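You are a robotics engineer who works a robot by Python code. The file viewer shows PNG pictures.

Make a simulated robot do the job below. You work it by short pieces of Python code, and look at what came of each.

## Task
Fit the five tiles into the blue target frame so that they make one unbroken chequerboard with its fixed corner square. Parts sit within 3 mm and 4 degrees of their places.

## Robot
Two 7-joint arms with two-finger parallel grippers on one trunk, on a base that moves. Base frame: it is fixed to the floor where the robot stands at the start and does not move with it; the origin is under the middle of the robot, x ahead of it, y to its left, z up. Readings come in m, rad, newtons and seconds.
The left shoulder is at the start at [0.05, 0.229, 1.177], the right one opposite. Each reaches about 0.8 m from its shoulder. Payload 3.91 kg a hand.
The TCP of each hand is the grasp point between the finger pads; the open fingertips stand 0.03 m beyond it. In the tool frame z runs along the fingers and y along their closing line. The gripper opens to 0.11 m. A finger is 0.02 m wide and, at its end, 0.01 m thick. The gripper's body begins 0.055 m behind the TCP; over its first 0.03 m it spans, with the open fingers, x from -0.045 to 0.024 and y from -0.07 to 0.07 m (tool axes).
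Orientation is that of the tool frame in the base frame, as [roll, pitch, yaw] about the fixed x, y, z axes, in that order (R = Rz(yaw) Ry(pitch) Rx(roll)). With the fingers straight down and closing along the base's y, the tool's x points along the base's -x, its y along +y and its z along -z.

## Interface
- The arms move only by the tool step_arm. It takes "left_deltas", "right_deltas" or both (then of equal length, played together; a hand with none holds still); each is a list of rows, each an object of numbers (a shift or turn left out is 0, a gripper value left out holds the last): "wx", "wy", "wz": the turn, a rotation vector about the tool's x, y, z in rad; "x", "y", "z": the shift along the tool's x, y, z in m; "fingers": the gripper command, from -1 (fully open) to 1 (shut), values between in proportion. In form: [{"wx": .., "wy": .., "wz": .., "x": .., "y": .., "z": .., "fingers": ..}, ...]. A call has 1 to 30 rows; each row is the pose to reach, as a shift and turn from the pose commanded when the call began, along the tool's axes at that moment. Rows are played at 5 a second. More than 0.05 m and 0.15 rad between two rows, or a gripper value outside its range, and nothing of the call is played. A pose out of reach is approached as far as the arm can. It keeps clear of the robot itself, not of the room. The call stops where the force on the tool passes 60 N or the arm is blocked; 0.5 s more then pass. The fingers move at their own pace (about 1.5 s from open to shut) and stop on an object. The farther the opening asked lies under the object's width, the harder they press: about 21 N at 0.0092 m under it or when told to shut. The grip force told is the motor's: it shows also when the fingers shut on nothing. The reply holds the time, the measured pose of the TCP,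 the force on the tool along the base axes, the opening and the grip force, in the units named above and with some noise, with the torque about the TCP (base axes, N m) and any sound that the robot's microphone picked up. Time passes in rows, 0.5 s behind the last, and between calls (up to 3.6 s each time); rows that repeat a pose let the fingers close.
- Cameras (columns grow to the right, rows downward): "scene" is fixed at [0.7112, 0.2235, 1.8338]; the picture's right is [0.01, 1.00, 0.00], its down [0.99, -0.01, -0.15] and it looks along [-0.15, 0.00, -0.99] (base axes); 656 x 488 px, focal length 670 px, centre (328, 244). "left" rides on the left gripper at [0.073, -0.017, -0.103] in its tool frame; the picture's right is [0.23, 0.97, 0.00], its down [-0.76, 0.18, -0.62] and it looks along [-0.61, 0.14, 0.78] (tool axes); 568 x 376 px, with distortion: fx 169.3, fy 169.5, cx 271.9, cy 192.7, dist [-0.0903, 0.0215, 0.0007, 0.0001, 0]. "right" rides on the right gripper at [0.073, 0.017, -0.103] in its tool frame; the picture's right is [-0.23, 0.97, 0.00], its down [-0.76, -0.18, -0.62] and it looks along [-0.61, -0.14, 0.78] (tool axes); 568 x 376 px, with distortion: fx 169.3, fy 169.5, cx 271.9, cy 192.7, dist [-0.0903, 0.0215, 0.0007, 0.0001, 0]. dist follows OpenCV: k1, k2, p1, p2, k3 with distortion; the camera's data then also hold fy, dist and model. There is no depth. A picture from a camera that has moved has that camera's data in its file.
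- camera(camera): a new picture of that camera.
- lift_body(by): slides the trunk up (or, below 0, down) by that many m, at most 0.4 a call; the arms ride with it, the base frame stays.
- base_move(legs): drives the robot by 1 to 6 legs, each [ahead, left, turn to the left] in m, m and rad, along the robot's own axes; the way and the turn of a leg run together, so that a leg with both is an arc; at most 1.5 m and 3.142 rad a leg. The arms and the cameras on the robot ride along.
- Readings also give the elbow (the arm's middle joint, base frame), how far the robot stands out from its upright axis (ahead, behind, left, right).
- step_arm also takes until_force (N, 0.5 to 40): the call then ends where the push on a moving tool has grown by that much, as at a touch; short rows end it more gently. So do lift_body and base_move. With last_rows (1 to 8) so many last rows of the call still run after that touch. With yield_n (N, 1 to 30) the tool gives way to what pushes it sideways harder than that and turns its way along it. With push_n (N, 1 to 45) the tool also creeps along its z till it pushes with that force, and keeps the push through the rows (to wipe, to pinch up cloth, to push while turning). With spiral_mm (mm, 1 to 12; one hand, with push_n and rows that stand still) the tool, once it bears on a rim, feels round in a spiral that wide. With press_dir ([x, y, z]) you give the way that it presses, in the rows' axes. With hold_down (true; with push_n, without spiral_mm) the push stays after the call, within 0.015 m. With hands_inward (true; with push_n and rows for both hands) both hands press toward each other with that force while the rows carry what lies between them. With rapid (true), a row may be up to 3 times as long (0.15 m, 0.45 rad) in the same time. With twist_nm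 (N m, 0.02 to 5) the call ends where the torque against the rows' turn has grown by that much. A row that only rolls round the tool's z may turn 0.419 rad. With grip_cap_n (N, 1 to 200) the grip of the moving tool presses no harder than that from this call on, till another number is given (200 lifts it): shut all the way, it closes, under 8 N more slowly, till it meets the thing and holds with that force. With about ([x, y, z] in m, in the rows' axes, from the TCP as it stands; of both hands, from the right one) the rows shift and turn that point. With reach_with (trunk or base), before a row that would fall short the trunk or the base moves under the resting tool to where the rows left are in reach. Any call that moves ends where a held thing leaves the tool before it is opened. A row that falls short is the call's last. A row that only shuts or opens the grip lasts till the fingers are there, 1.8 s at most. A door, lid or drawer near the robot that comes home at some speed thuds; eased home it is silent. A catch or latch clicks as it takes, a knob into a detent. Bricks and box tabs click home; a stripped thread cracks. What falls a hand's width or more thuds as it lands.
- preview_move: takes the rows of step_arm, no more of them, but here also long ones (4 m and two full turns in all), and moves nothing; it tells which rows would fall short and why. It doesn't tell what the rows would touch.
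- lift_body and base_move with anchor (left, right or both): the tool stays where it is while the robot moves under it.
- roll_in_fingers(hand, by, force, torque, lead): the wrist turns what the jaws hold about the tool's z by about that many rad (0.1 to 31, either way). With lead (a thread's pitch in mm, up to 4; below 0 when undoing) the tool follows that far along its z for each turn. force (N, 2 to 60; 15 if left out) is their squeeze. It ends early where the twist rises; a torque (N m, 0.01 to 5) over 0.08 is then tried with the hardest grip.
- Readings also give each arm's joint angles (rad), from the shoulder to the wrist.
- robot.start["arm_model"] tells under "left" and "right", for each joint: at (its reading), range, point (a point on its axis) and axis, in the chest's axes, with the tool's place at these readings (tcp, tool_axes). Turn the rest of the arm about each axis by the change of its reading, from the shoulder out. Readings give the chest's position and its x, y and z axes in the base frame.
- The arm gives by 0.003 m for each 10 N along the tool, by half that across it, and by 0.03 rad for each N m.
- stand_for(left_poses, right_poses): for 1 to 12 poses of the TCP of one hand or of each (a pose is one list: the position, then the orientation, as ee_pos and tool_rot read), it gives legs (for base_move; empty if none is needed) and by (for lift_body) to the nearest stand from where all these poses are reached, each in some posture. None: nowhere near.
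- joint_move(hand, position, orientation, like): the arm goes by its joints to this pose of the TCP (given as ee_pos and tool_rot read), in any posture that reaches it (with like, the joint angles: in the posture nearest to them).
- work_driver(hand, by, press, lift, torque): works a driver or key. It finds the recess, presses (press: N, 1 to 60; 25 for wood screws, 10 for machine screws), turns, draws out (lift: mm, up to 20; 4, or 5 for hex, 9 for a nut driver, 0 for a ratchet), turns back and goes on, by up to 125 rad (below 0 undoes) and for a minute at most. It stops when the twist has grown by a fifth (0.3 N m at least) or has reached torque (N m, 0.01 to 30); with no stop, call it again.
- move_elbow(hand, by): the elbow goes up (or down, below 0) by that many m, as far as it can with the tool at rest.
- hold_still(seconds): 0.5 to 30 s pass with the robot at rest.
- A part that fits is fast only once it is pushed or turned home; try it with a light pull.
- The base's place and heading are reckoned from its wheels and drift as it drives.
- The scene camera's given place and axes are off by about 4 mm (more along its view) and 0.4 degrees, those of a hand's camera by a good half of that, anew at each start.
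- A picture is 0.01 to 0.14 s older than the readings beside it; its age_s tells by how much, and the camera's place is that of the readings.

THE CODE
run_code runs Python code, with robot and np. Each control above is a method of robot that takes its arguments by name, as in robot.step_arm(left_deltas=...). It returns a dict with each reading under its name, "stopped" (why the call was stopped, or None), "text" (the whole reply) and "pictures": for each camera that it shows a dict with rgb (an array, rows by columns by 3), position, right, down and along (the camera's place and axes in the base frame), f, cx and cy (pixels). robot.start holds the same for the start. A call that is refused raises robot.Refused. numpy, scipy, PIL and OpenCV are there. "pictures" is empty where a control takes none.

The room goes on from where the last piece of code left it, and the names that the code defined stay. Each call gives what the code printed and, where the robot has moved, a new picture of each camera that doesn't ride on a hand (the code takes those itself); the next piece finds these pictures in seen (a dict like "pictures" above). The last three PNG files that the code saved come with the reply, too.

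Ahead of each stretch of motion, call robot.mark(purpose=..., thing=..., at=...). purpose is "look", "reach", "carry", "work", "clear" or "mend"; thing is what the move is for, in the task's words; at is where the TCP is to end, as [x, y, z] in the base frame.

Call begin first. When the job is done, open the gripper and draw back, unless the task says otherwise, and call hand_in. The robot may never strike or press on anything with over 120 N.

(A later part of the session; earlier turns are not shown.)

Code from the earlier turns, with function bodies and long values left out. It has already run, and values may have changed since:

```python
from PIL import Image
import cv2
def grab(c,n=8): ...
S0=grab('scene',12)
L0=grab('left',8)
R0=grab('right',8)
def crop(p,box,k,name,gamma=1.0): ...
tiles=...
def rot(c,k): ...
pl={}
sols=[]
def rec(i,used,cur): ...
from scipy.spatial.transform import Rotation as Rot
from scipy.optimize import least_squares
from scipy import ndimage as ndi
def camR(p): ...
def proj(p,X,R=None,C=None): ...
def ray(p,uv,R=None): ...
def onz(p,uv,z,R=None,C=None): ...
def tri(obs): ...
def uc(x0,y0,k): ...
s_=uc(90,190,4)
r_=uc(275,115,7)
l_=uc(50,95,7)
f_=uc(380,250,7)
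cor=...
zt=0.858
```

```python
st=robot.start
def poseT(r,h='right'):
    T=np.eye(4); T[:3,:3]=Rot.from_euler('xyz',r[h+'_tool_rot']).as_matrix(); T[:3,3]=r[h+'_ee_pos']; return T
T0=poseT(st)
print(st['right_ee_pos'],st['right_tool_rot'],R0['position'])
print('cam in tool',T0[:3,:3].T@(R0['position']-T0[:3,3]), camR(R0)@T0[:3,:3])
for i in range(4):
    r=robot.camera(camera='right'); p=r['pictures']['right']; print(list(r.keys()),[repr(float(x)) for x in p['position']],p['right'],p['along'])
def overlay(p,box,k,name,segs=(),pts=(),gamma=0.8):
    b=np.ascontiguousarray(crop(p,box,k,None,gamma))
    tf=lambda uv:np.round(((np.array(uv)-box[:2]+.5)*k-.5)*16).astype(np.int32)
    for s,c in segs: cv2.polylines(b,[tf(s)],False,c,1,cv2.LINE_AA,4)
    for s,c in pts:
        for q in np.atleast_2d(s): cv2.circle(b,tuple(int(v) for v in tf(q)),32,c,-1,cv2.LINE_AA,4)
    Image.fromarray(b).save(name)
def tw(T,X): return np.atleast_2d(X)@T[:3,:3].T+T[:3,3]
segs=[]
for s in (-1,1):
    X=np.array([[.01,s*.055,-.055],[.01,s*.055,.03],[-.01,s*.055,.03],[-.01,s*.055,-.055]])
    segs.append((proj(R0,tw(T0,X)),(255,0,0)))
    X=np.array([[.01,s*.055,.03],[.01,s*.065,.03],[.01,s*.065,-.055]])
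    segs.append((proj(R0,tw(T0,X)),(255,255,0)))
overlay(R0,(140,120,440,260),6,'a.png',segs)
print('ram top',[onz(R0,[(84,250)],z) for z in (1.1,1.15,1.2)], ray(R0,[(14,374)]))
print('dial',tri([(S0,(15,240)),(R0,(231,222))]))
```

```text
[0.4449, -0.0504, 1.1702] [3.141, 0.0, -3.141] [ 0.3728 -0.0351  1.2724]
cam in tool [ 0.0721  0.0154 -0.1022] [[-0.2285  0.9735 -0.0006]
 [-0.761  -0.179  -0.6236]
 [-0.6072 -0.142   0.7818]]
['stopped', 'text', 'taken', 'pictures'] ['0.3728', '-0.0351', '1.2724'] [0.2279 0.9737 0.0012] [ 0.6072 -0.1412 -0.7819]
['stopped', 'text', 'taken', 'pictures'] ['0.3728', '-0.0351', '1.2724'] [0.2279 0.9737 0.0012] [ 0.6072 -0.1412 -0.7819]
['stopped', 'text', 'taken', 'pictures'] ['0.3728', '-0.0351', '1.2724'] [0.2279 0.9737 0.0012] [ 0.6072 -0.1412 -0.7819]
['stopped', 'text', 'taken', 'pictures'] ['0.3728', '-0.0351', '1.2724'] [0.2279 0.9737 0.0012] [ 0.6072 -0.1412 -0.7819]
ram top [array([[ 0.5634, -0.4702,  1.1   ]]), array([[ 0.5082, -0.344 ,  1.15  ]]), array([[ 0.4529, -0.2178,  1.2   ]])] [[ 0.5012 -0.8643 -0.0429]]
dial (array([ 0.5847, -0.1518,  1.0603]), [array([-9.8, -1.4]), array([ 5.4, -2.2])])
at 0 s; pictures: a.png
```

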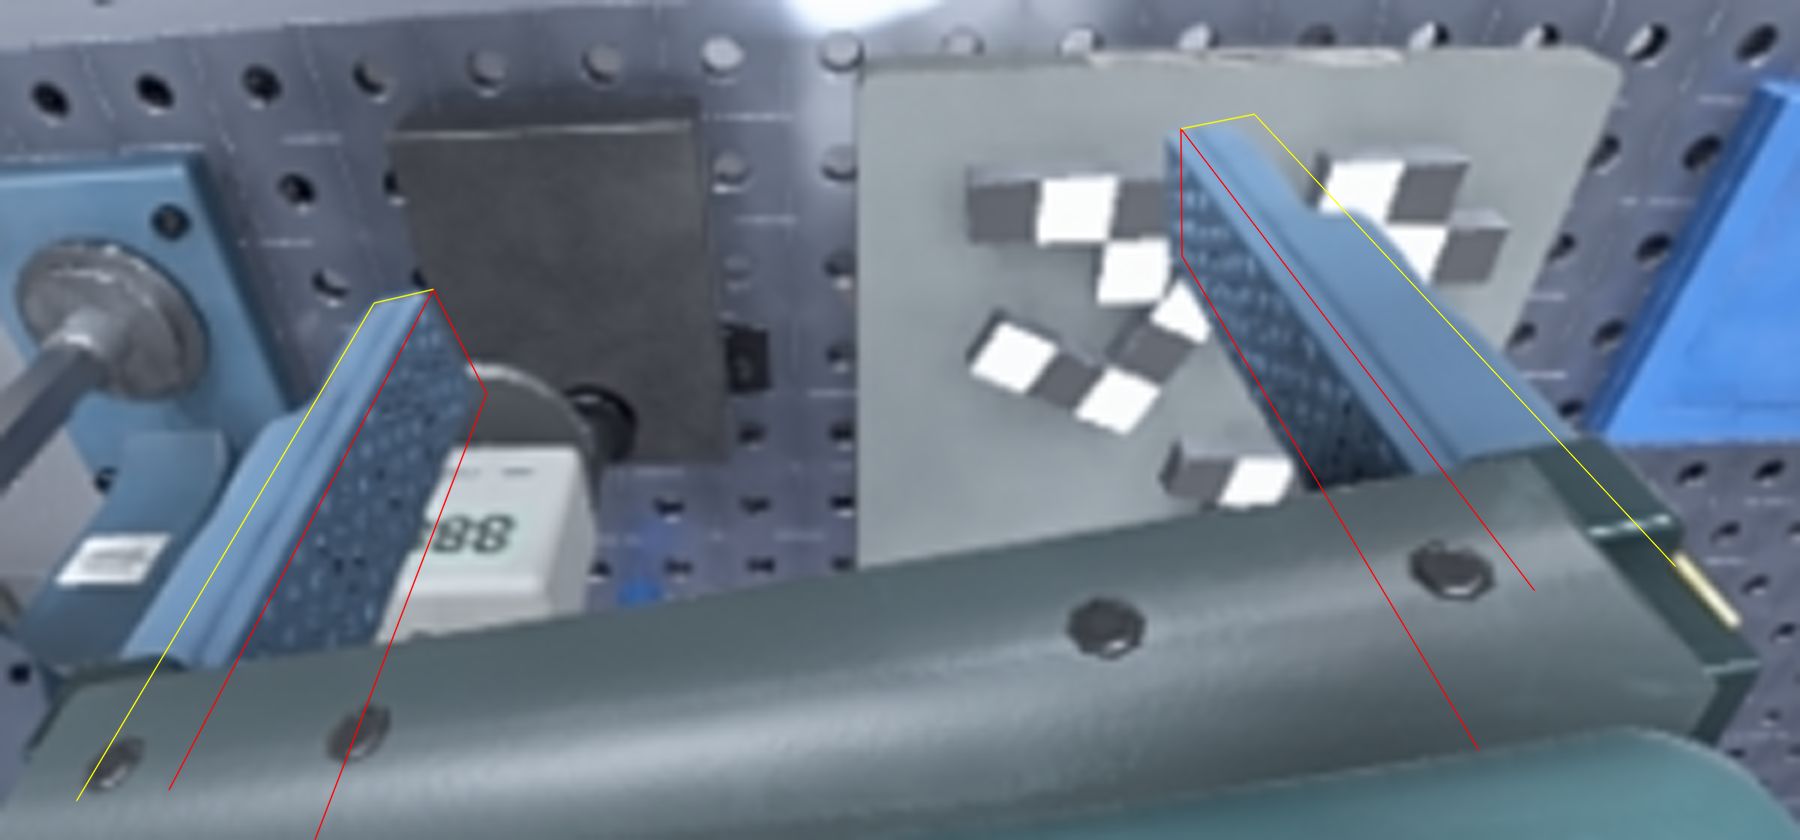

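```python
def Rz(a): return Rot.from_rotvec([0,0,a]).as_matrix()
# tiles in target-grid cells (row along frame x, col along frame y); tile origin = where the frame's middle is when it is in place
CELLS={n:sorted(p[3]) for n,p in sols[0].items()}; CELLS['K']=[(4,4)]
COM={n:np.mean(c,0) for n,c in CELLS.items()}
def tile_edges(n):
    cs=set(CELLS[n]); E=[]
    for (r,c) in cs:
        white=(r+c)%2==1
        for d in ((1,0),(0,1),(-1,0),(0,-1)):
            inner=(r+d[0],c+d[1]) in cs
            if inner and not white: continue
            E.append((np.array([r,c])-COM[n],np.array(d,float),inner,white))
    return E
TE={n:tile_edges(n) for n in CELLS}
def Tmat(v):
    T=np.eye(4); T[:3,3]=v[:3]; T[:3,:3]=Rz(v[3])@(Rot.from_rotvec([v[4],v[5],0]).as_matrix() if len(v)>4 else np.eye(3)); return T
def frameT(M): return Tmat([M['F'][0],M['F'][1],M['zrim'][0],M['F'][2]])
def objT(M,key):
    n,s=key.split(':')
    if n=='F': return frameT(M)
    if n=='K':
        return frameT(M)@Tmat([2*M['a'][0]+M['ko'][0],2*M['a'][0]+M['ko'][1],M['hk'][0],0])
    v=M[key]
    if s.startswith('mat'): return Tmat([v[0],v[1],M['ztop'][0],v[2]])
    if s.startswith('in'):
        c=(COM[n]-2)*M['a'][0]; return frameT(M)@Tmat([c[0]+v[0],c[1]+v[1],M['hk'][0],v[2]])
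    return Tmat(v)
# an edge: obj, c (cell centre), d (outward), kind ; point(t)
def epts(M,e,t):
    key,c,d,kind=e; tt=np.array([-d[1],d[0]]); a=M['a'][0]; t=np.asarray(t,float)
    if kind in('wi','wo','do'):
        g=0 if kind=='wi' else M['gw'][0] if kind=='wo' else M['g'][0]
        xy=c*a+d*(a/2-g)+t[:,None]*tt*a; z=0
    else:
        w=M['wi'][0] if kind in('fi','ff') else M['wo'][0]
        xy=d*w+t[:,None]*tt*2*w; z=-M['dep'][0] if kind=='ff' else 0
    return np.c_[xy,np.full(len(t),z)]
def edges_of(key):
    n=key.split(':')[0]
    if n=='F': return [(key,None,np.array(d,float),k) for d in ((1,0),(0,1),(-1,0),(0,-1)) for k in ('fi','fo','ff')]
    return [(key,c,d,'wi' if i else 'wo' if w else 'do') for c,d,i,w in TE[n]]
def camRC(M,V):
    p=V['p']; R=V.setdefault('R0',camR(p)); m=M['cam_'+V['cam']]; C=np.array(p['position'])+R.T@m[:3]; R=Rot.from_rotvec(m[3:]).as_matrix()@R
    if 'v_'+V['id'] in M:
        m=M['v_'+V['id']]; C=C+m[:3]; R=R@Rot.from_rotvec(m[3:]).as_matrix().T
    if V.get('old') and 'drift' in M:
        d=M['drift']; Q=Rz(d[2]); o=np.array([.7,.25,0]); C=Q@(C-o)+o+[d[0],d[1],0]; R=R@Q.T
    return R,C
def pv(M,V,X): 
    R,C=camRC(M,V); return proj(V['p'],X,R,C)
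def boxes(M,V):
    B=[]; a=M['a'][0]
    for key in V['objs']:
        n=key.split(':')[0]; Ti=np.linalg.inv(objT(M,key))
        if n=='F':
            wi,wo=M['wi'][0],M['wo'][0]
            for lo,hi in (((wi,-wo),(wo,wo)),((-wo,-wo),(-wi,wo)),((-wo,wi),(wo,wo)),((-wo,-wo),(wo,-wi))):
                B.append((key,Ti,np.r_[lo,-.014]+3e-4,np.r_[hi,0]-3e-4))
        else:
            for c in CELLS[n]:
                q=(np.array(c)-COM[n])*a; h=a/2-M['g'][0]
                B.append((key,Ti,np.r_[q-h,-.016],np.r_[q+h,-3e-4]))
    return B
def hidden(B,X,C,skip=None,grow=0):
    h=np.zeros(len(X),bool)
    for key,Ti,lo,hi in B:
        if key==skip: continue
        g=np.array([grow,grow,0])
        o=tw(Ti,X); d=tw(Ti,C)-o; d[np.abs(d)<1e-9]=1e-9
        t1=(lo-g-o)/d; t2=(hi+g-o)/d
        tn=np.minimum(t1,t2).max(1); tf=np.maximum(t1,t2).min(1)
        h|=(tn<tf)&(tf>0)
    return h
CIT={'right':None,'left':None}
def handmask(cam,gap):
    p={'right':R0,'left':L0}[cam]; T=poseT(st,cam); m=np.zeros((376,568),np.uint8)
    body={'right':[(140,236),(152,228),(172,228),(380,194),(408,190),(438,228),(470,300),(500,376),(70,376),(120,280)],
          'left':[(96,222),(115,191),(135,185),(160,192),(385,229),(402,236),(420,280),(475,376),(0,376),(0,335),(90,245)]}[cam]
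    cv2.fillPoly(m,[np.array(body,np.int32)],1)
    oy=-0.002 if cam=='right' else 0
    for s in (-1,1):
        for z0,z1,t0,t1 in ((.031,-.01,.009,.010),(.003,-.055,.013,.013)):
            X=np.array([[x,oy+s*(gap/2+y),z] for z,t in ((z0,t0),(z1,t1)) for x in(-.0105,.0105) for y in (0,t)])
            cv2.fillConvexPoly(m,cv2.convexHull(np.round(proj(p,tw(T,X))).astype(np.int32)),1)
    return cv2.dilate(m,np.ones((5,5) if cam=='right' else (9,9),np.uint8))>0
def measure(M,V,rng=2.5,only=None):
    img=V['p']['avg']; H,W=img.shape[:2]
    if 'spl' not in V: V['spl']=[ndi.spline_filter(img[...,i],3) for i in range(3)]
    R,C=camRC(M,V); B=boxes(M,V); out=[]
    off=np.arange(-rng-1,rng+1.01,.125)
    for key in V['objs']:
        if only and key not in only: continue
        T=objT(M,key)
        for e in edges_of(key):
            kind=e[3]
            ends=tw(T,epts(M,e,[-.5,.5]))
            if (((ends-C)@R.T)[:,2]<.02).any(): continue
            uv=proj(V['p'],ends,R,C); Lp=np.linalg.norm(uv[1]-uv[0])
            if Lp<7 or Lp>600: continue
            mg=2.2/Lp; t=np.linspace(-.5+mg,.5-mg,max(4,int(Lp-4)))
            X=tw(T,epts(M,e,t)); u=proj(V['p'],X,R,C)
            tg=proj(V['p'],tw(T,epts(M,e,t+1e-3)),R,C)-u; tg/=np.linalg.norm(tg,axis=1,keepdims=True)
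            dw=T[:3,:3]@np.r_[e[2],0]
            nn=np.c_[-tg[:,1],tg[:,0]]; nn*=np.sign(((proj(V['p'],X+dw*1e-3,R,C)-u)*nn).sum(1))[:,None]
            ok=(u[:,0]>4)&(u[:,0]<W-5)&(u[:,1]>4)&(u[:,1]<H-5)
            pxm=np.linalg.norm(X.mean(0)-C)/V['p']['f']
            ok&=~hidden(B,X,C)&~hidden(B,X,C,skip=key,grow=2*pxm if key[0]=='F' else .5*pxm)
            if kind in('ff','fi'):
                sep=((proj(V['p'],X+[0,0,M['dep'][0]],R,C)-u)*nn).sum(1)
                ok&=(sep>2.2) if kind=='ff' else ((sep>2.2)|(sep<0))
            if kind in('fo','do'):
                sep=((proj(V['p'],X-[0,0,.014],R,C)-u)*nn).sum(1); ok&=(sep>2.5)|(sep<0)
            if kind in('fi','fo') and e[2][0]==-1 and pxm>.0011: ok&=np.abs(t*2*M['wi' if kind=='fi' else 'wo'][0])>.055
            if V.get('mask') is not None:
                ui=np.clip(np.round(u).astype(int),0,[W-1,H-1]); ok&=~V['mask'][ui[:,1],ui[:,0]]
            idx=np.where(ok)[0]
            if len(idx)<3: continue
            for run in np.split(idx,np.where(np.diff(idx)>1)[0]+1):
              if len(run)<3: continue
              for gi in np.array_split(run,max(1,len(run)//6)):
                q=u[gi][:,None,:]+off[None,:,None]*nn[gi][:,None,:]
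                pr=np.stack([ndi.map_coordinates(s,[q[...,1],q[...,0]],order=3,prefilter=False,mode='nearest').mean(0) for s in V['spl']],1)
                gr=ndi.gaussian_filter1d(pr,3,axis=0,order=1,mode='nearest')*8
                sc=-gr.mean(1) if kind in('wi','wo') else gr.mean(1) if kind=='do' and V.get('dpos',True) else np.linalg.norm(gr,axis=1)/1.73
                w=sc*np.exp(-.5*(off/(1.2*rng))**2)
                pk=[i for i in range(8,len(off)-8) if sc[i]>=sc[i-1] and sc[i]>sc[i+1]]
                if not pk: continue
                i=max(pk,key=lambda j:w[j])
                if sc[i]<(25 if kind in('wi','wo') else 7): continue
                o=off[i]+.125*.5*(sc[i-1]-sc[i+1])/(sc[i-1]-2*sc[i]+sc[i+1])
                tm=t[gi].mean(); n_=nn[gi].mean(0); n_/=np.linalg.norm(n_)
                um=proj(V['p'],tw(T,epts(M,e,[tm])),R,C)[0]+o*n_
                out.append((e,tm,um,n_,sc[i]))
    V['obs']=out
    # packed form: local point = A@[a,g,gw,wi,wo,dep]
    pk={}
    for key in V['objs']:
        ob=[o for o in out if o[0][0]==key]
        if not ob: continue
        A=np.zeros((len(ob),3,6))
        for j,nm in enumerate(GP):
            Mz={k:[1.0 if k==nm else 0.0] for k in GP}
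            A[:,:,j]=[epts(Mz,o[0],[o[1]])[0] for o in ob]
        kd=np.array([o[0][3] for o in ob])
        pk[key]=(A,np.array([o[2] for o in ob]),np.array([o[3] for o in ob]),np.isin(kd,['wi','wo'])*1.0,np.array([SIG[k] for k in kd]),kd)
    V['pk']=pk
GP=['a','g','gw','wi','wo','dep']; SIG={'wi':.12,'wo':.15,'do':.4,'fi':.25,'fo':.25,'ff':.35}
def vres(M,V,raw=False):
    R,C=camRC(M,V); gp=np.array([M[k][0] for k in GP]); out=[]
    for key,(A,um,nn,wh,sg,kd) in V['pk'].items():
        r=((proj(V['p'],tw(objT(M,key),A@gp),R,C)-um)*nn).sum(1)+wh*M['bl_'+V['cam']][0]
        out.append(r if raw else r/sg)
    return np.concatenate(out) if out else np.zeros(0)
PRI={}
def fit(M,Vs,free,extra=None,show=True):
    ix={};n=0
    for k in free: ix[k]=slice(n,n+len(M[k])); n+=len(M[k])
    def un(x):
        m=dict(M); m.update({k:x[s] for k,s in ix.items()}); return m
    def f(x):
        m=un(x); r=np.concatenate([vres(m,V) for V in Vs]); r=np.sign(r)*np.sqrt(4*np.log1p(r*r/4))
        pr=[(m[k]-PRI[k][0])/PRI[k][1] for k in free if k in PRI]
        return np.concatenate([r]+pr+([extra(m)] if extra else []))
    x0=np.concatenate([M[k] for k in free]).astype(float)
    s=least_squares(f,x0,x_scale='jac',max_nfev=25)
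    M.update({k:s.x[sl].copy() for k,sl in ix.items()})
    sd=np.sqrt(np.diag(np.linalg.pinv(s.jac.T@s.jac)))
    if show:
        for k in free: print(k,np.round(M[k],5),'+-',np.round(sd[ix[k]]*1000,2))
        print({V['id']:(len(V['obs']),round(float(np.median(np.abs(vres(M,V,True)))),3)) for V in Vs})
def show(M,V,box,k,name,gamma=.8):
    segs=[]
    for key in V['objs']:
        T=objT(M,key)
        for e in edges_of(key): segs.append((pv(M,V,tw(T,epts(M,e,np.linspace(-.5,.5,9)))),(255,0,0)))
    overlay(V['p'],box,k,name,segs,[(o[2],(0,255,0)) for o in V.get('obs',[])],gamma)
A_=lambda *v:np.array(v,float)
M={'a':A_(.03),'g':A_(.0003),'gw':A_(.0005),'wi':A_(.076),'wo':A_(.095),'dep':A_(.007),'hk':A_(.009),'ko':A_(0,0),'ztop':A_(.887),'zrim':A_(.872)}
for c in ('scene','left','right'):
    M['cam_'+c]=np.zeros(6); M['bl_'+c]=A_(.1); PRI['bl_'+c]=(.1,.2)
    PRI['cam_'+c]=(0,A_(.004,.004,.006,.006,.006,.006)*(1 if c=='scene' else .5))
PRI['ko']=(0,.001); PRI['dep']=(.007,.003); PRI['g']=(.0004,.0005); PRI['gw']=(.0005,.0006); PRI['hk']=(.009,.004)
def rigid(P,Q):
    P=np.array(P);Q=np.array(Q); p=P-P.mean(0);q=Q-Q.mean(0)
    th=np.arctan2((p[:,0]*q[:,1]-p[:,1]*q[:,0]).sum(),(p*q).sum()); return np.r_[Q.mean(0)-Rz(th)[:2,:2]@P.mean(0),th]
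ini={'L4':{(0,0):(346,239),(0,1):(428,252),(1,2):(494,347)},'P':{(0,0):(762,295),(1,1):(830,392),(1,2):(914,405)},
'V':{(0,2):(570,411),(2,2):(465,548),(2,0):(332,448)},'T':{(0,0):(585,720),(0,1):(665,745),(2,1):(612,914)},'L5':{(0,1):(951,689),(2,1):(921,865),(3,0):(821,937)}}
for n,d in ini.items():
    k,dr,dc=sols[0][n][:3]
    M[n+':mat']=rigid([(np.array(rot(c,k))+[dr,dc]-COM[n])*.03 for c in d],[onz(S0,s_(*v),.887)[0,:2] for v in d.values()])
M['F']=rigid(np.array([(-1,-1),(-1,1),(1,1),(1,-1)])*.095,[onz(S0,cor['fo%d'%i][0],.872)[0,:2] for i in range(4)])
objs0=['F:','K:']+[n+':mat' for n in ini]
VS0={'id':'S0','cam':'scene','p':S0,'objs':objs0,'old':True}
VR0={'id':'R0','cam':'right','p':R0,'objs':objs0,'old':True,'mask':handmask('right',.11)}
VL0={'id':'L0','cam':'left','p':L0,'objs':objs0,'old':True,'mask':handmask('left',.11)}
Vs=[VS0,VR0,VL0]
import time; t0=time.time()
free=GP+['hk','ko','ztop','zrim','F']+objs0[2:]+[a+c for a in('cam_','bl_') for c in ('scene','left','right')]
for it in range(3):
    for V in Vs: measure(M,V,2.2 if it==0 else 1.2)
    fit(M,Vs,free,show=it==2)
print(time.time()-t0)
show(M,VS0,(150,225,560,450),4,'a.png'); show(M,VR0,(275,115,525,225),7,'b.png')
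```

```text
a [0.03] +- [0.17]
g [0.0013] +- [0.09]
gw [0.0008] +- [0.05]
wi [0.0758] +- [0.46]
wo [0.0946] +- [0.53]
dep [0.0073] +- [0.4]
hk [0.0071] +- [1.13]
ko [0.0016 0.0009] +- [0.42 0.42]
ztop [0.8858] +- [3.11]
zrim [0.871] +- [3.24]
F [ 0.7107  0.422  -0.1937] +- [2.73 2.05 2.36]
L4:mat [ 0.5896  0.0427 -1.7629] +- [2.18 1.7  3.43]
P:mat [0.6212 0.1755 1.3763] +- [2.28 1.5  3.37]
V:mat [ 0.6611  0.0475 -0.6556] +- [2.43 1.72 2.56]
T:mat [ 0.7721  0.1147 -0.3186] +- [2.9  1.65 2.79]
L5:mat [0.7906 0.2035 1.3771] +- [2.99 1.61 2.55]
cam_scene [-0.0012 -0.0003  0.0029  0.0032 -0.0001 -0.0086] +- [2.53 2.85 3.43 2.75 2.53 2.16]
cam_left [ 0.0006 -0.0009  0.0016 -0.001   0.001   0.0017] +- [1.8  1.54 2.1  2.14 2.11 1.75]
cam_right [-0.0001  0.0013 -0.0017 -0.0025  0.0013  0.0026] +- [1.8  1.53 2.1  1.74 1.86 1.76]
bl_scene [0.1275] +- [18.95]
bl_left [0.2135] +- [32.3]
bl_right [0.1971] +- [35.29]
{'S0': (215, 0.042), 'R0': (76, 0.096), 'L0': (44, 0.066)}
2.3936378955841064
at 0 s; pictures: a.png, b.png
```

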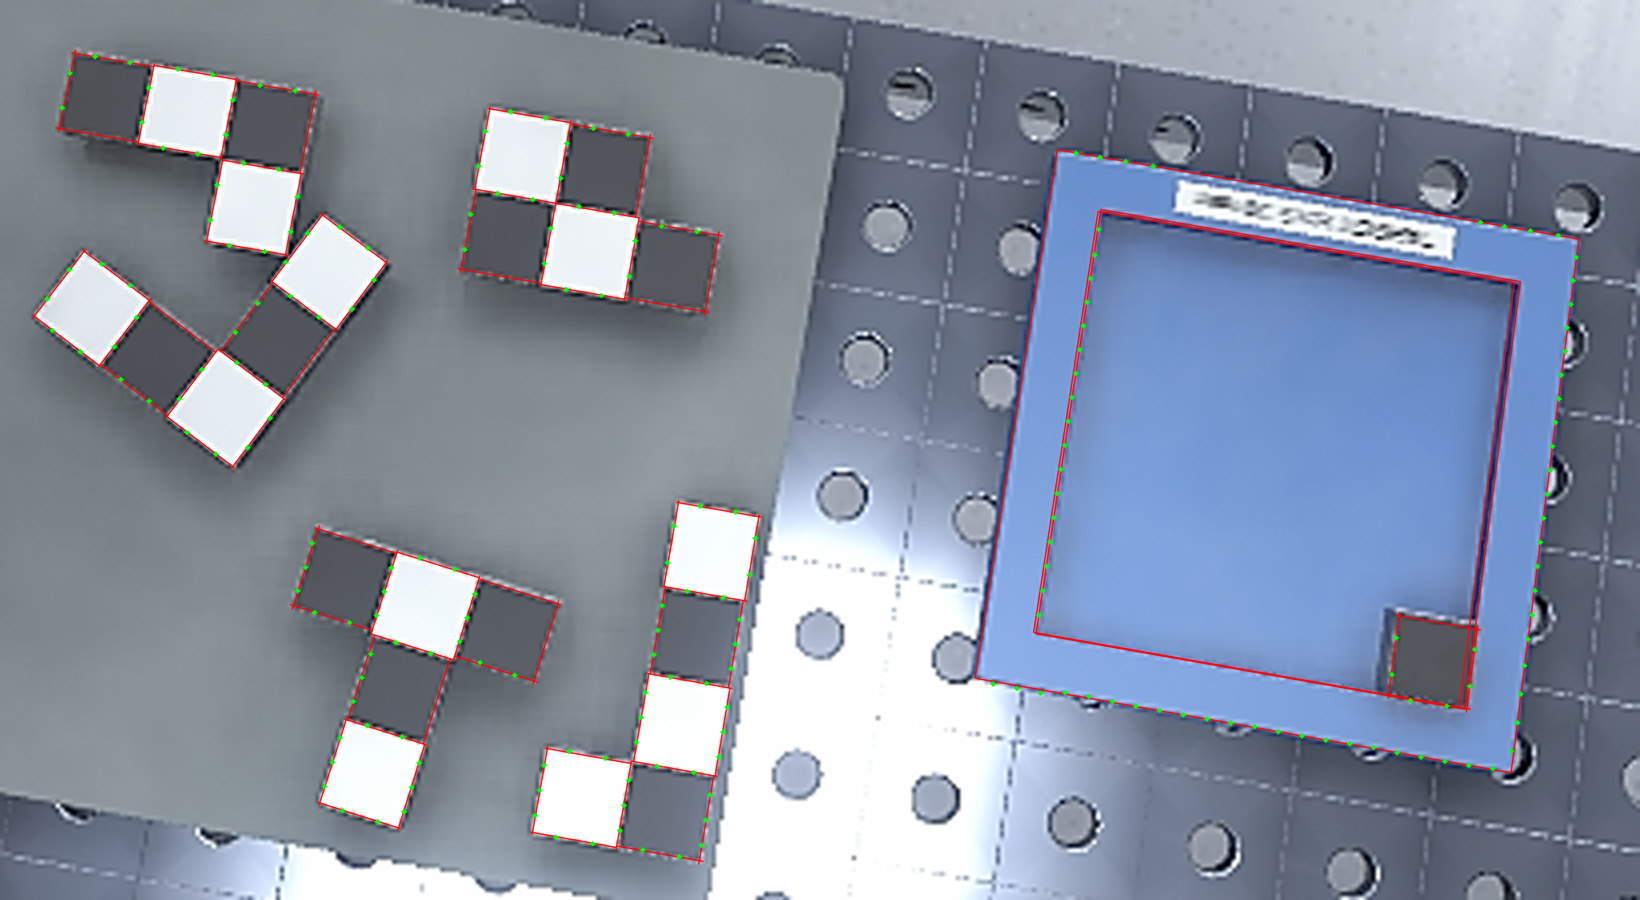

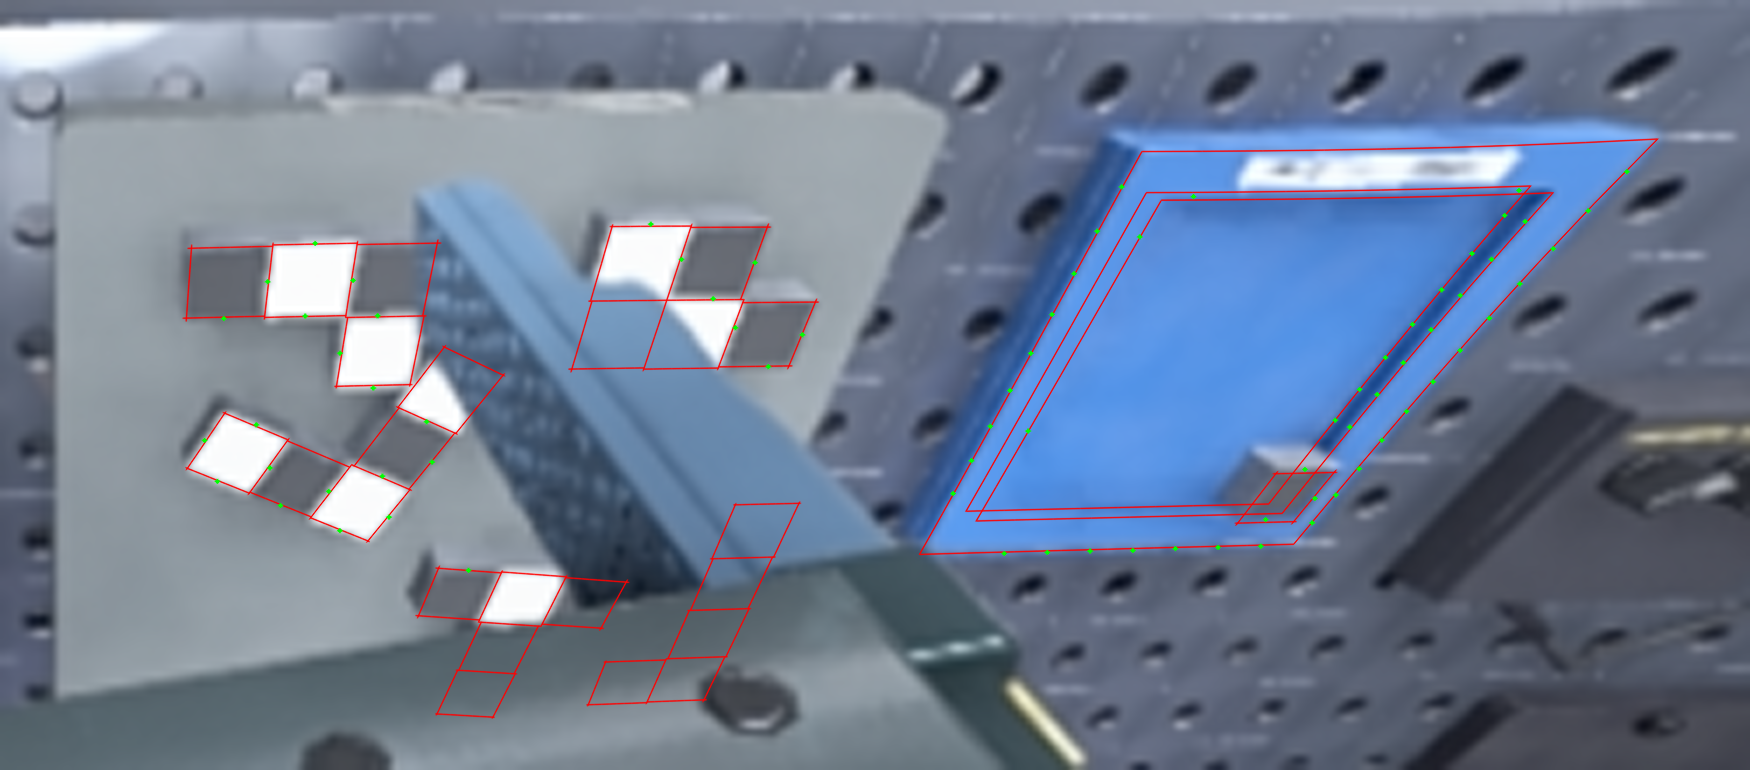

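```python
print('cabinet',onz(L0,[(437,185),(515,122)],0.08), onz(L0,[(540,110)],0.5))
def toolR(psi): return Rz(psi)@np.diag([-1.,1,-1])
# grip: cell coordinates, and yaw of the tool against the tile
GR={'L5':((4,1.25),-np.pi/2,1),'L4':((1.08,0),0,1),'T':((1.05,3),0,1),'V':((2.93,3),0,3),'P':((1.8,1.5),-np.pi,2)}
def gripT(n,Tt,depth):
    c,ps,w=GR[n]; G=np.eye(4); G[:3,:3]=toolR(ps); G[:3,3]=np.r_[(np.array(c)-COM[n])*.03,.03-depth]; return Tt@G
poses=[]
for n in GR:
    M[n+':in']=np.zeros(3)
    for s in('mat','in'):
        T=gripT(n,objT(M,n+':'+s),.007); poses.append(list(T[:3,3])+list(Rot.from_matrix(T[:3,:3]).as_euler('xyz')))
        print(n,s,T[:3,3],round(np.degrees(np.arctan2(-T[1,0],-T[0,0])),1), np.linalg.norm(T[:2,3]-[.306,.186]).round(3))
print(robot.stand_for(right_poses=[[float(x) for x in p] for p in poses])['text'])
```

```text
cabinet [[0.8165 2.0876 0.08  ]
 [0.2281 2.1654 0.08  ]] [[0.2143 1.5745 0.5   ]]
L5 mat [0.7902 0.2097 0.9088] -11.1 0.485
L5 in [0.7652 0.3884 0.9011] -101.1 0.502
L4 mat [0.5803 0.0344 0.9088] -101.0 0.313
L4 in [0.6721 0.3684 0.9011] -11.1 0.409
T mat [0.785  0.1104 0.9088] -18.3 0.485
T in [0.6885 0.4569 0.9011] -11.1 0.469
V mat [0.6663 0.0283 0.9088] -37.6 0.393
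V in [0.7438 0.446  0.9011] -11.1 0.509
P mat [0.6183 0.1761 0.9088] -101.1 0.312
P in [0.7019 0.4084 0.9011] 168.9 0.454
legs: [[0.3, 0.375, 0.0]]
by: 0.0
at 0 s; pictures: scene
```

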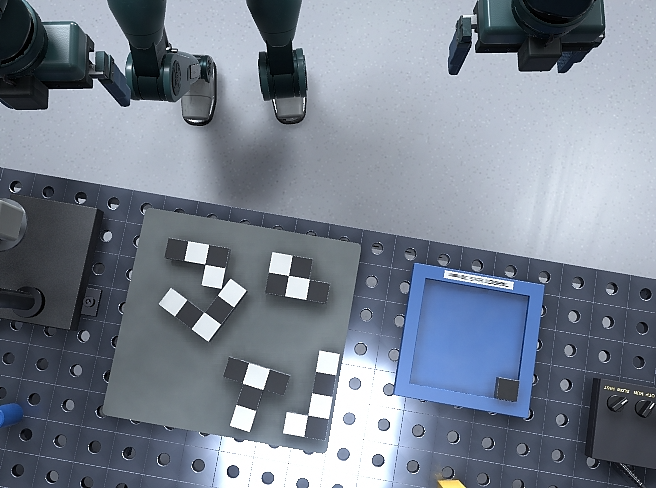

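```python
robot.mark(purpose='reach',thing='long L tile',at=[0.747,0.276,1.17])
r=robot.base_move(legs=[[0.28,0.438,-0.19]])
print(r['text']); last=r
R1=grab('right',8); L1=grab('left',4)
crop(R1,(0,0,568,376),3,'a.png'); crop(L1,(0,0,568,376),2,'b.png')
```

```text
clock: 4.2
left_ee_pos: [0.8071, 0.7471, 1.1541]
left_tool_rot: [3.14, -0.001, 2.944]
left_contact_force: [0.6, 0.5, -0.2]
left_ft_torque: [-0.02, 0.05, -0.03]
left_finger_gap: 0.1098
left_finger_force: 0.0
left_joint angles: [-0.283, 2.124, 0.377, 1.646, 2.101, -1.574, 0.26]
left_elbow: [0.5323, 0.8636, 1.3336]
right_ee_pos: [0.7507, 0.2699, 1.1693]
right_tool_rot: [3.141, 0.0, 2.947]
right_contact_force: [0.1, 0.5, 0.7]
right_ft_torque: [0.02, -0.01, -0.01]
right_finger_gap: 0.11
right_finger_force: 0.1
right_joint angles: [1.829, 0.333, -1.328, 1.513, -1.332, 1.902, -1.892]
right_elbow: [0.5946, 0.036, 1.2607]
trunk travel left (down, up): [-0.397, 0.106]
robot x, y, heading: [0.3195, 0.4077, -0.198]
stands out: [0.491, 0.295, 0.558, 0.377]
chest position: [0.3226, 0.4069, 1.1774]
chest axes: [[0.9809, -0.1946, -0.0004], [0.1946, 0.9809, -0.0006], [0.0006, 0.0005, 1.0]]
at 4 s; pictures: scene, a.png, b.png
```

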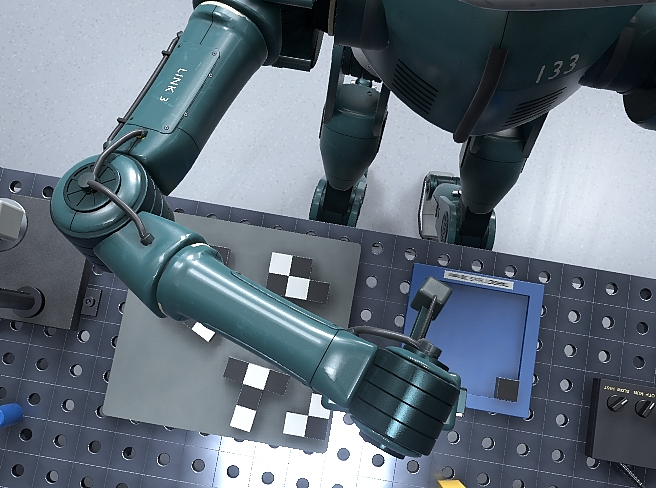

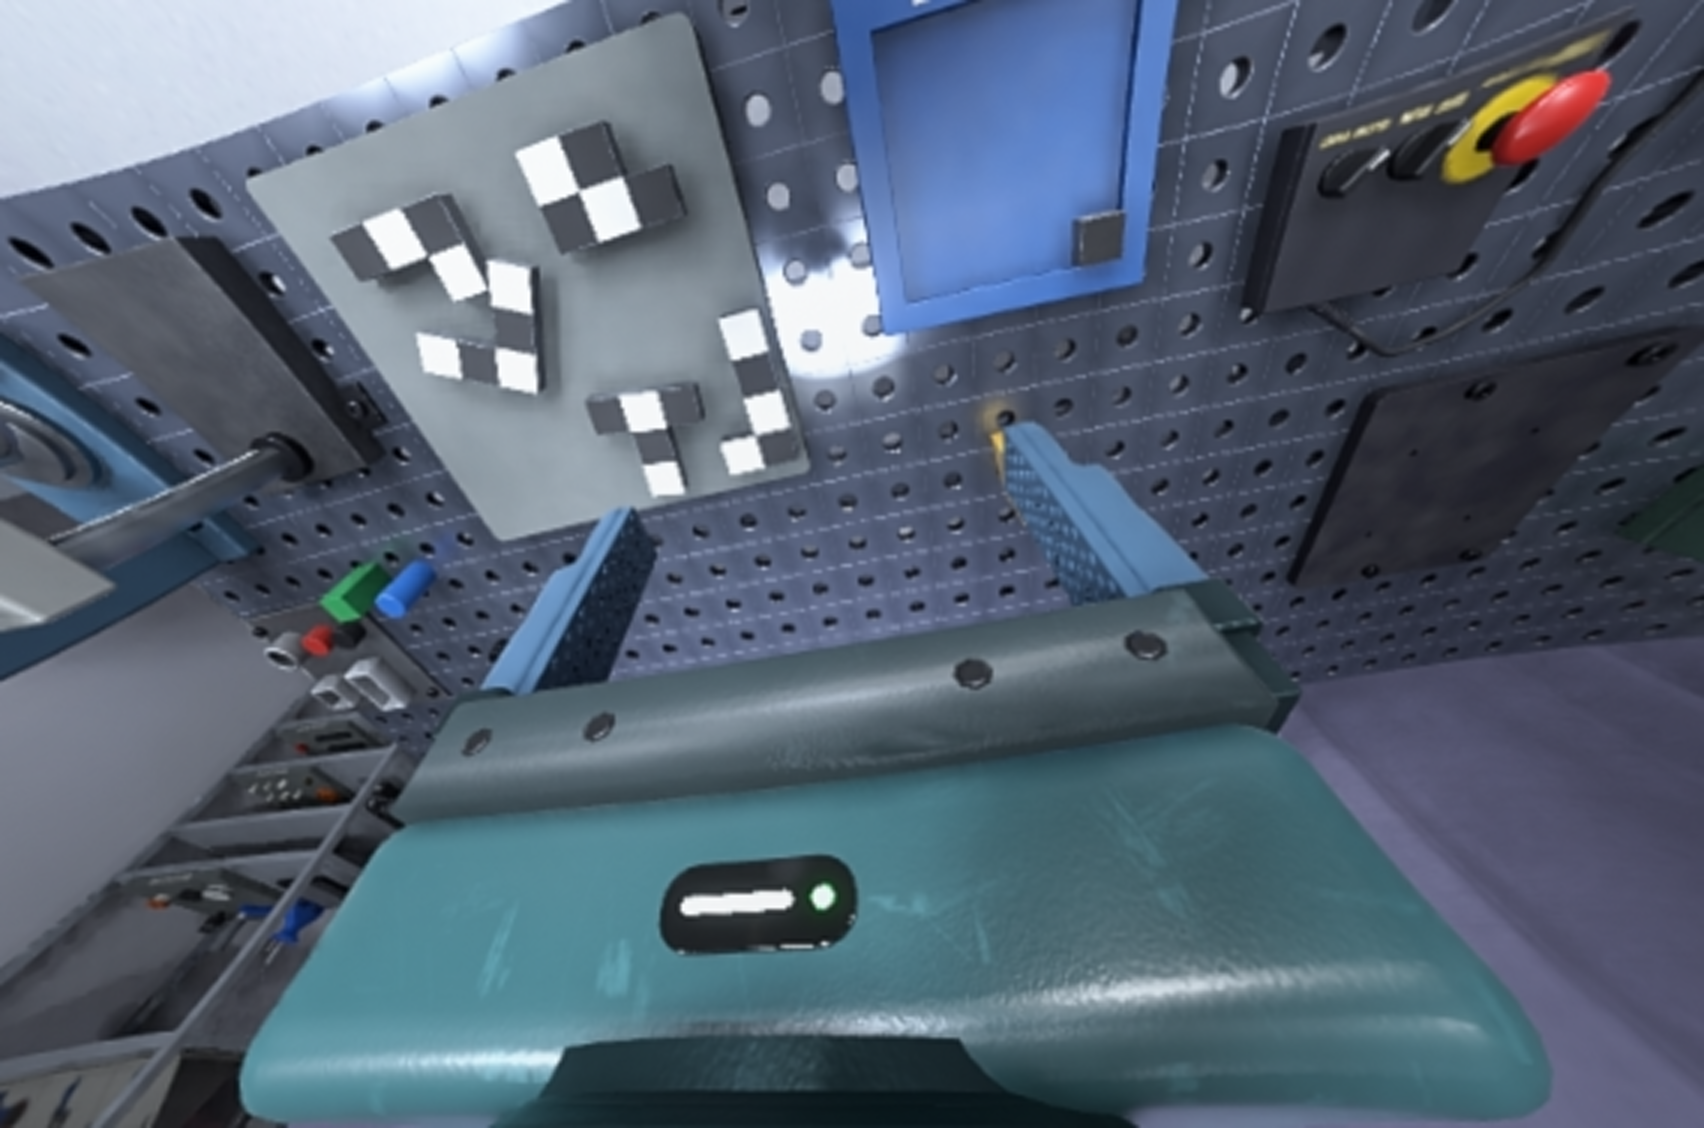

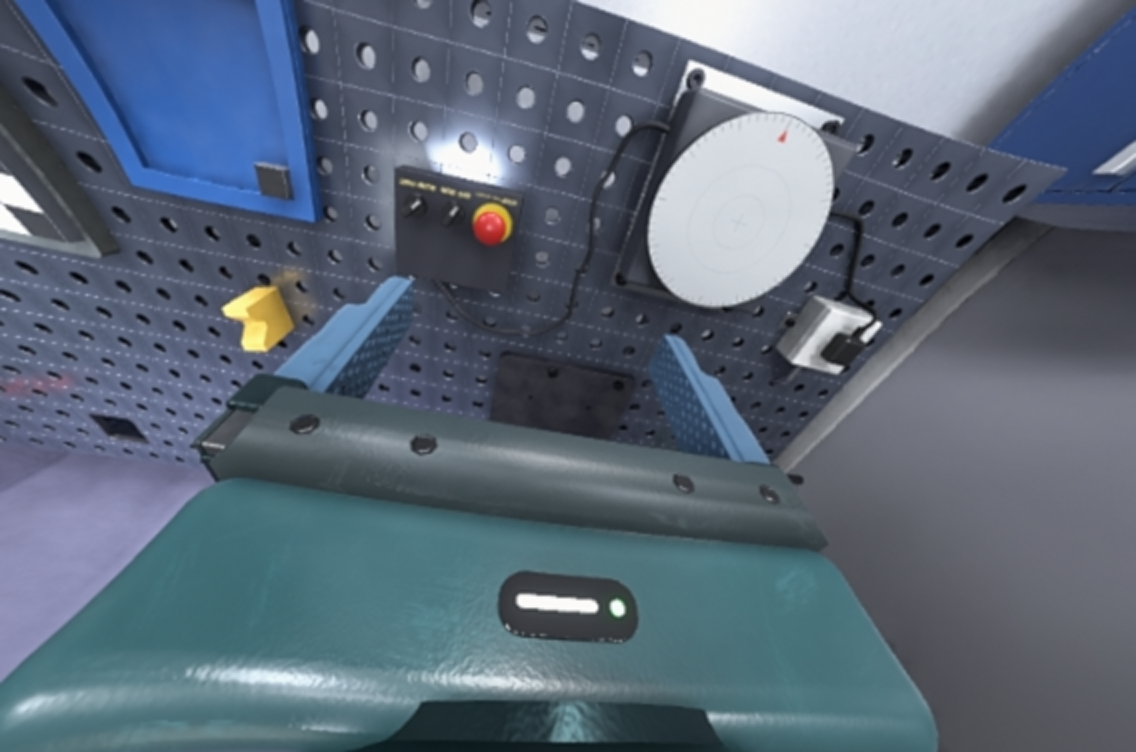

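```python
T1=poseT(last); print('cam in tool',T1[:3,:3].T@(R1['position']-T1[:3,3]), camR(R1)@T1[:3,:3])
VR1={'id':'R1','cam':'right','p':R1,'objs':objs0,'mask':handmask('right',.11)}
M['drift']=np.zeros(3); PRI['drift']=(0,A_(.01,.01,.02))
u3=uc(0,0,3); Rr,Cr=camRC(M,VR1)
pts={('P',(2,1)):(611,210),('P',(1,2)):(548,171),('T',(2,3)):(663,479),('L5',(3,0)):(742,454),('V',(3,2)):(439,356),('L4',(1,0)):(394,238)}
Pm=[tw(objT(M,n+':mat'),np.r_[(np.array(c)-COM[n])*.03,0])[0,:2] for n,c in pts]
Pn=[onz(R1,u3(*v),M['ztop'][0],Rr,Cr)[0,:2] for v in pts.values()]
print(np.array(Pn)-Pm)
o=np.array([.7,.25]); d=rigid(np.array(Pm)-o,np.array(Pn)-o); print(d)
M['drift']=d
for k in ['F']+objs0[2:]: M[k]=np.r_[Rz(d[2])[:2,:2]@(M[k][:2]-o)+o+d[:2],M[k][2]+d[2]]
Vs=[VS0,VR0,VL0,VR1]
def addv(V):
    M['v_'+V['id']]=np.zeros(6); PRI['v_'+V['id']]=(0,A_(.0004,.0004,.0004,.001,.001,.001)); free.append('v_'+V['id'])
for V in Vs[1:]: addv(V)
free.append('drift')
for it in range(3):
    for V in Vs: measure(M,V,2.2 if it==0 else 1.2)
    fit(M,Vs,free,show=it==2)
show(M,VR1,(90,0,410,180),6,'a.png')
print('yellow',tri([(S0,(455,483)),(L1,(118,151))]))
```

```text
cam in tool [ 0.075   0.0161 -0.1036] [[-0.2297  0.9733  0.0001]
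 [-0.7614 -0.1797 -0.6229]
 [-0.6062 -0.1431  0.7823]]
[[-0.0047 -0.0028]
 [-0.0044 -0.0024]
 [-0.0049 -0.0042]
 [-0.0056 -0.0028]
 [-0.0048 -0.0039]
 [-0.0059 -0.004 ]]
[-0.0048 -0.0034 -0.0015]
a [0.0299] +- [0.16]
g [0.0013] +- [0.08]
gw [0.0008] +- [0.04]
wi [0.0759] +- [0.44]
wo [0.0946] +- [0.52]
dep [0.0074] +- [0.4]
hk [0.0075] +- [1.02]
ko [0.0014 0.0009] +- [0.42 0.42]
ztop [0.8867] +- [3.01]
zrim [0.8722] +- [3.12]
F [ 0.7069  0.4197 -0.1945] +- [1.83 1.69 2.55]
L4:mat [ 0.5858  0.0406 -1.7636] +- [2.1  2.92 3.37]
P:mat [0.6175 0.1732 1.3759] +- [1.94 2.36 3.28]
V:mat [ 0.6572  0.0454 -0.6563] +- [2.01 2.9  2.75]
T:mat [ 0.7681  0.1124 -0.3188] +- [1.96 2.61 2.94]
L5:mat [0.7865 0.2011 1.3761] +- [1.92 2.25 2.72]
cam_scene [-0.0044 -0.      0.0029  0.0025 -0.0042 -0.008 ] +- [2.26 2.78 3.37 2.64 2.09 2.2 ]
cam_left [ 0.0008 -0.0004  0.0009 -0.0007  0.0001  0.0015] +- [1.78 1.54 2.08 2.19 2.14 1.87]
cam_right [ 0.0004  0.0007 -0.0013 -0.0011  0.0002  0.0023] +- [1.78 1.52 2.05 1.41 1.62 1.79]
bl_scene [0.1291] +- [18.17]
bl_left [0.2163] +- [32.23]
bl_right [0.2143] +- [17.71]
v_R0 [0.     0.     0.0003 0.0005 0.0001 0.0002] +- [0.4  0.4  0.37 0.85 0.92 0.97]
v_L0 [-0.      0.     -0.     -0.0001  0.0001  0.0001] +- [0.4  0.4  0.4  0.96 0.97 0.97]
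v_R1 [ 0.      0.     -0.0002 -0.0006  0.0001  0.    ] +- [0.4  0.4  0.37 0.86 0.92 1.  ]
drift [-0.0036 -0.0031 -0.0005] +- [2.18 1.98 1.73]
{'S0': (215, 0.042), 'R0': (76, 0.113), 'L0': (44, 0.06), 'R1': (124, 0.067)}
yellow (array([0.8966, 0.3892, 0.9099]), [array([0.2, 0.6]), array([-0.2, -0.3])])
at 4 s; pictures: a.png
```

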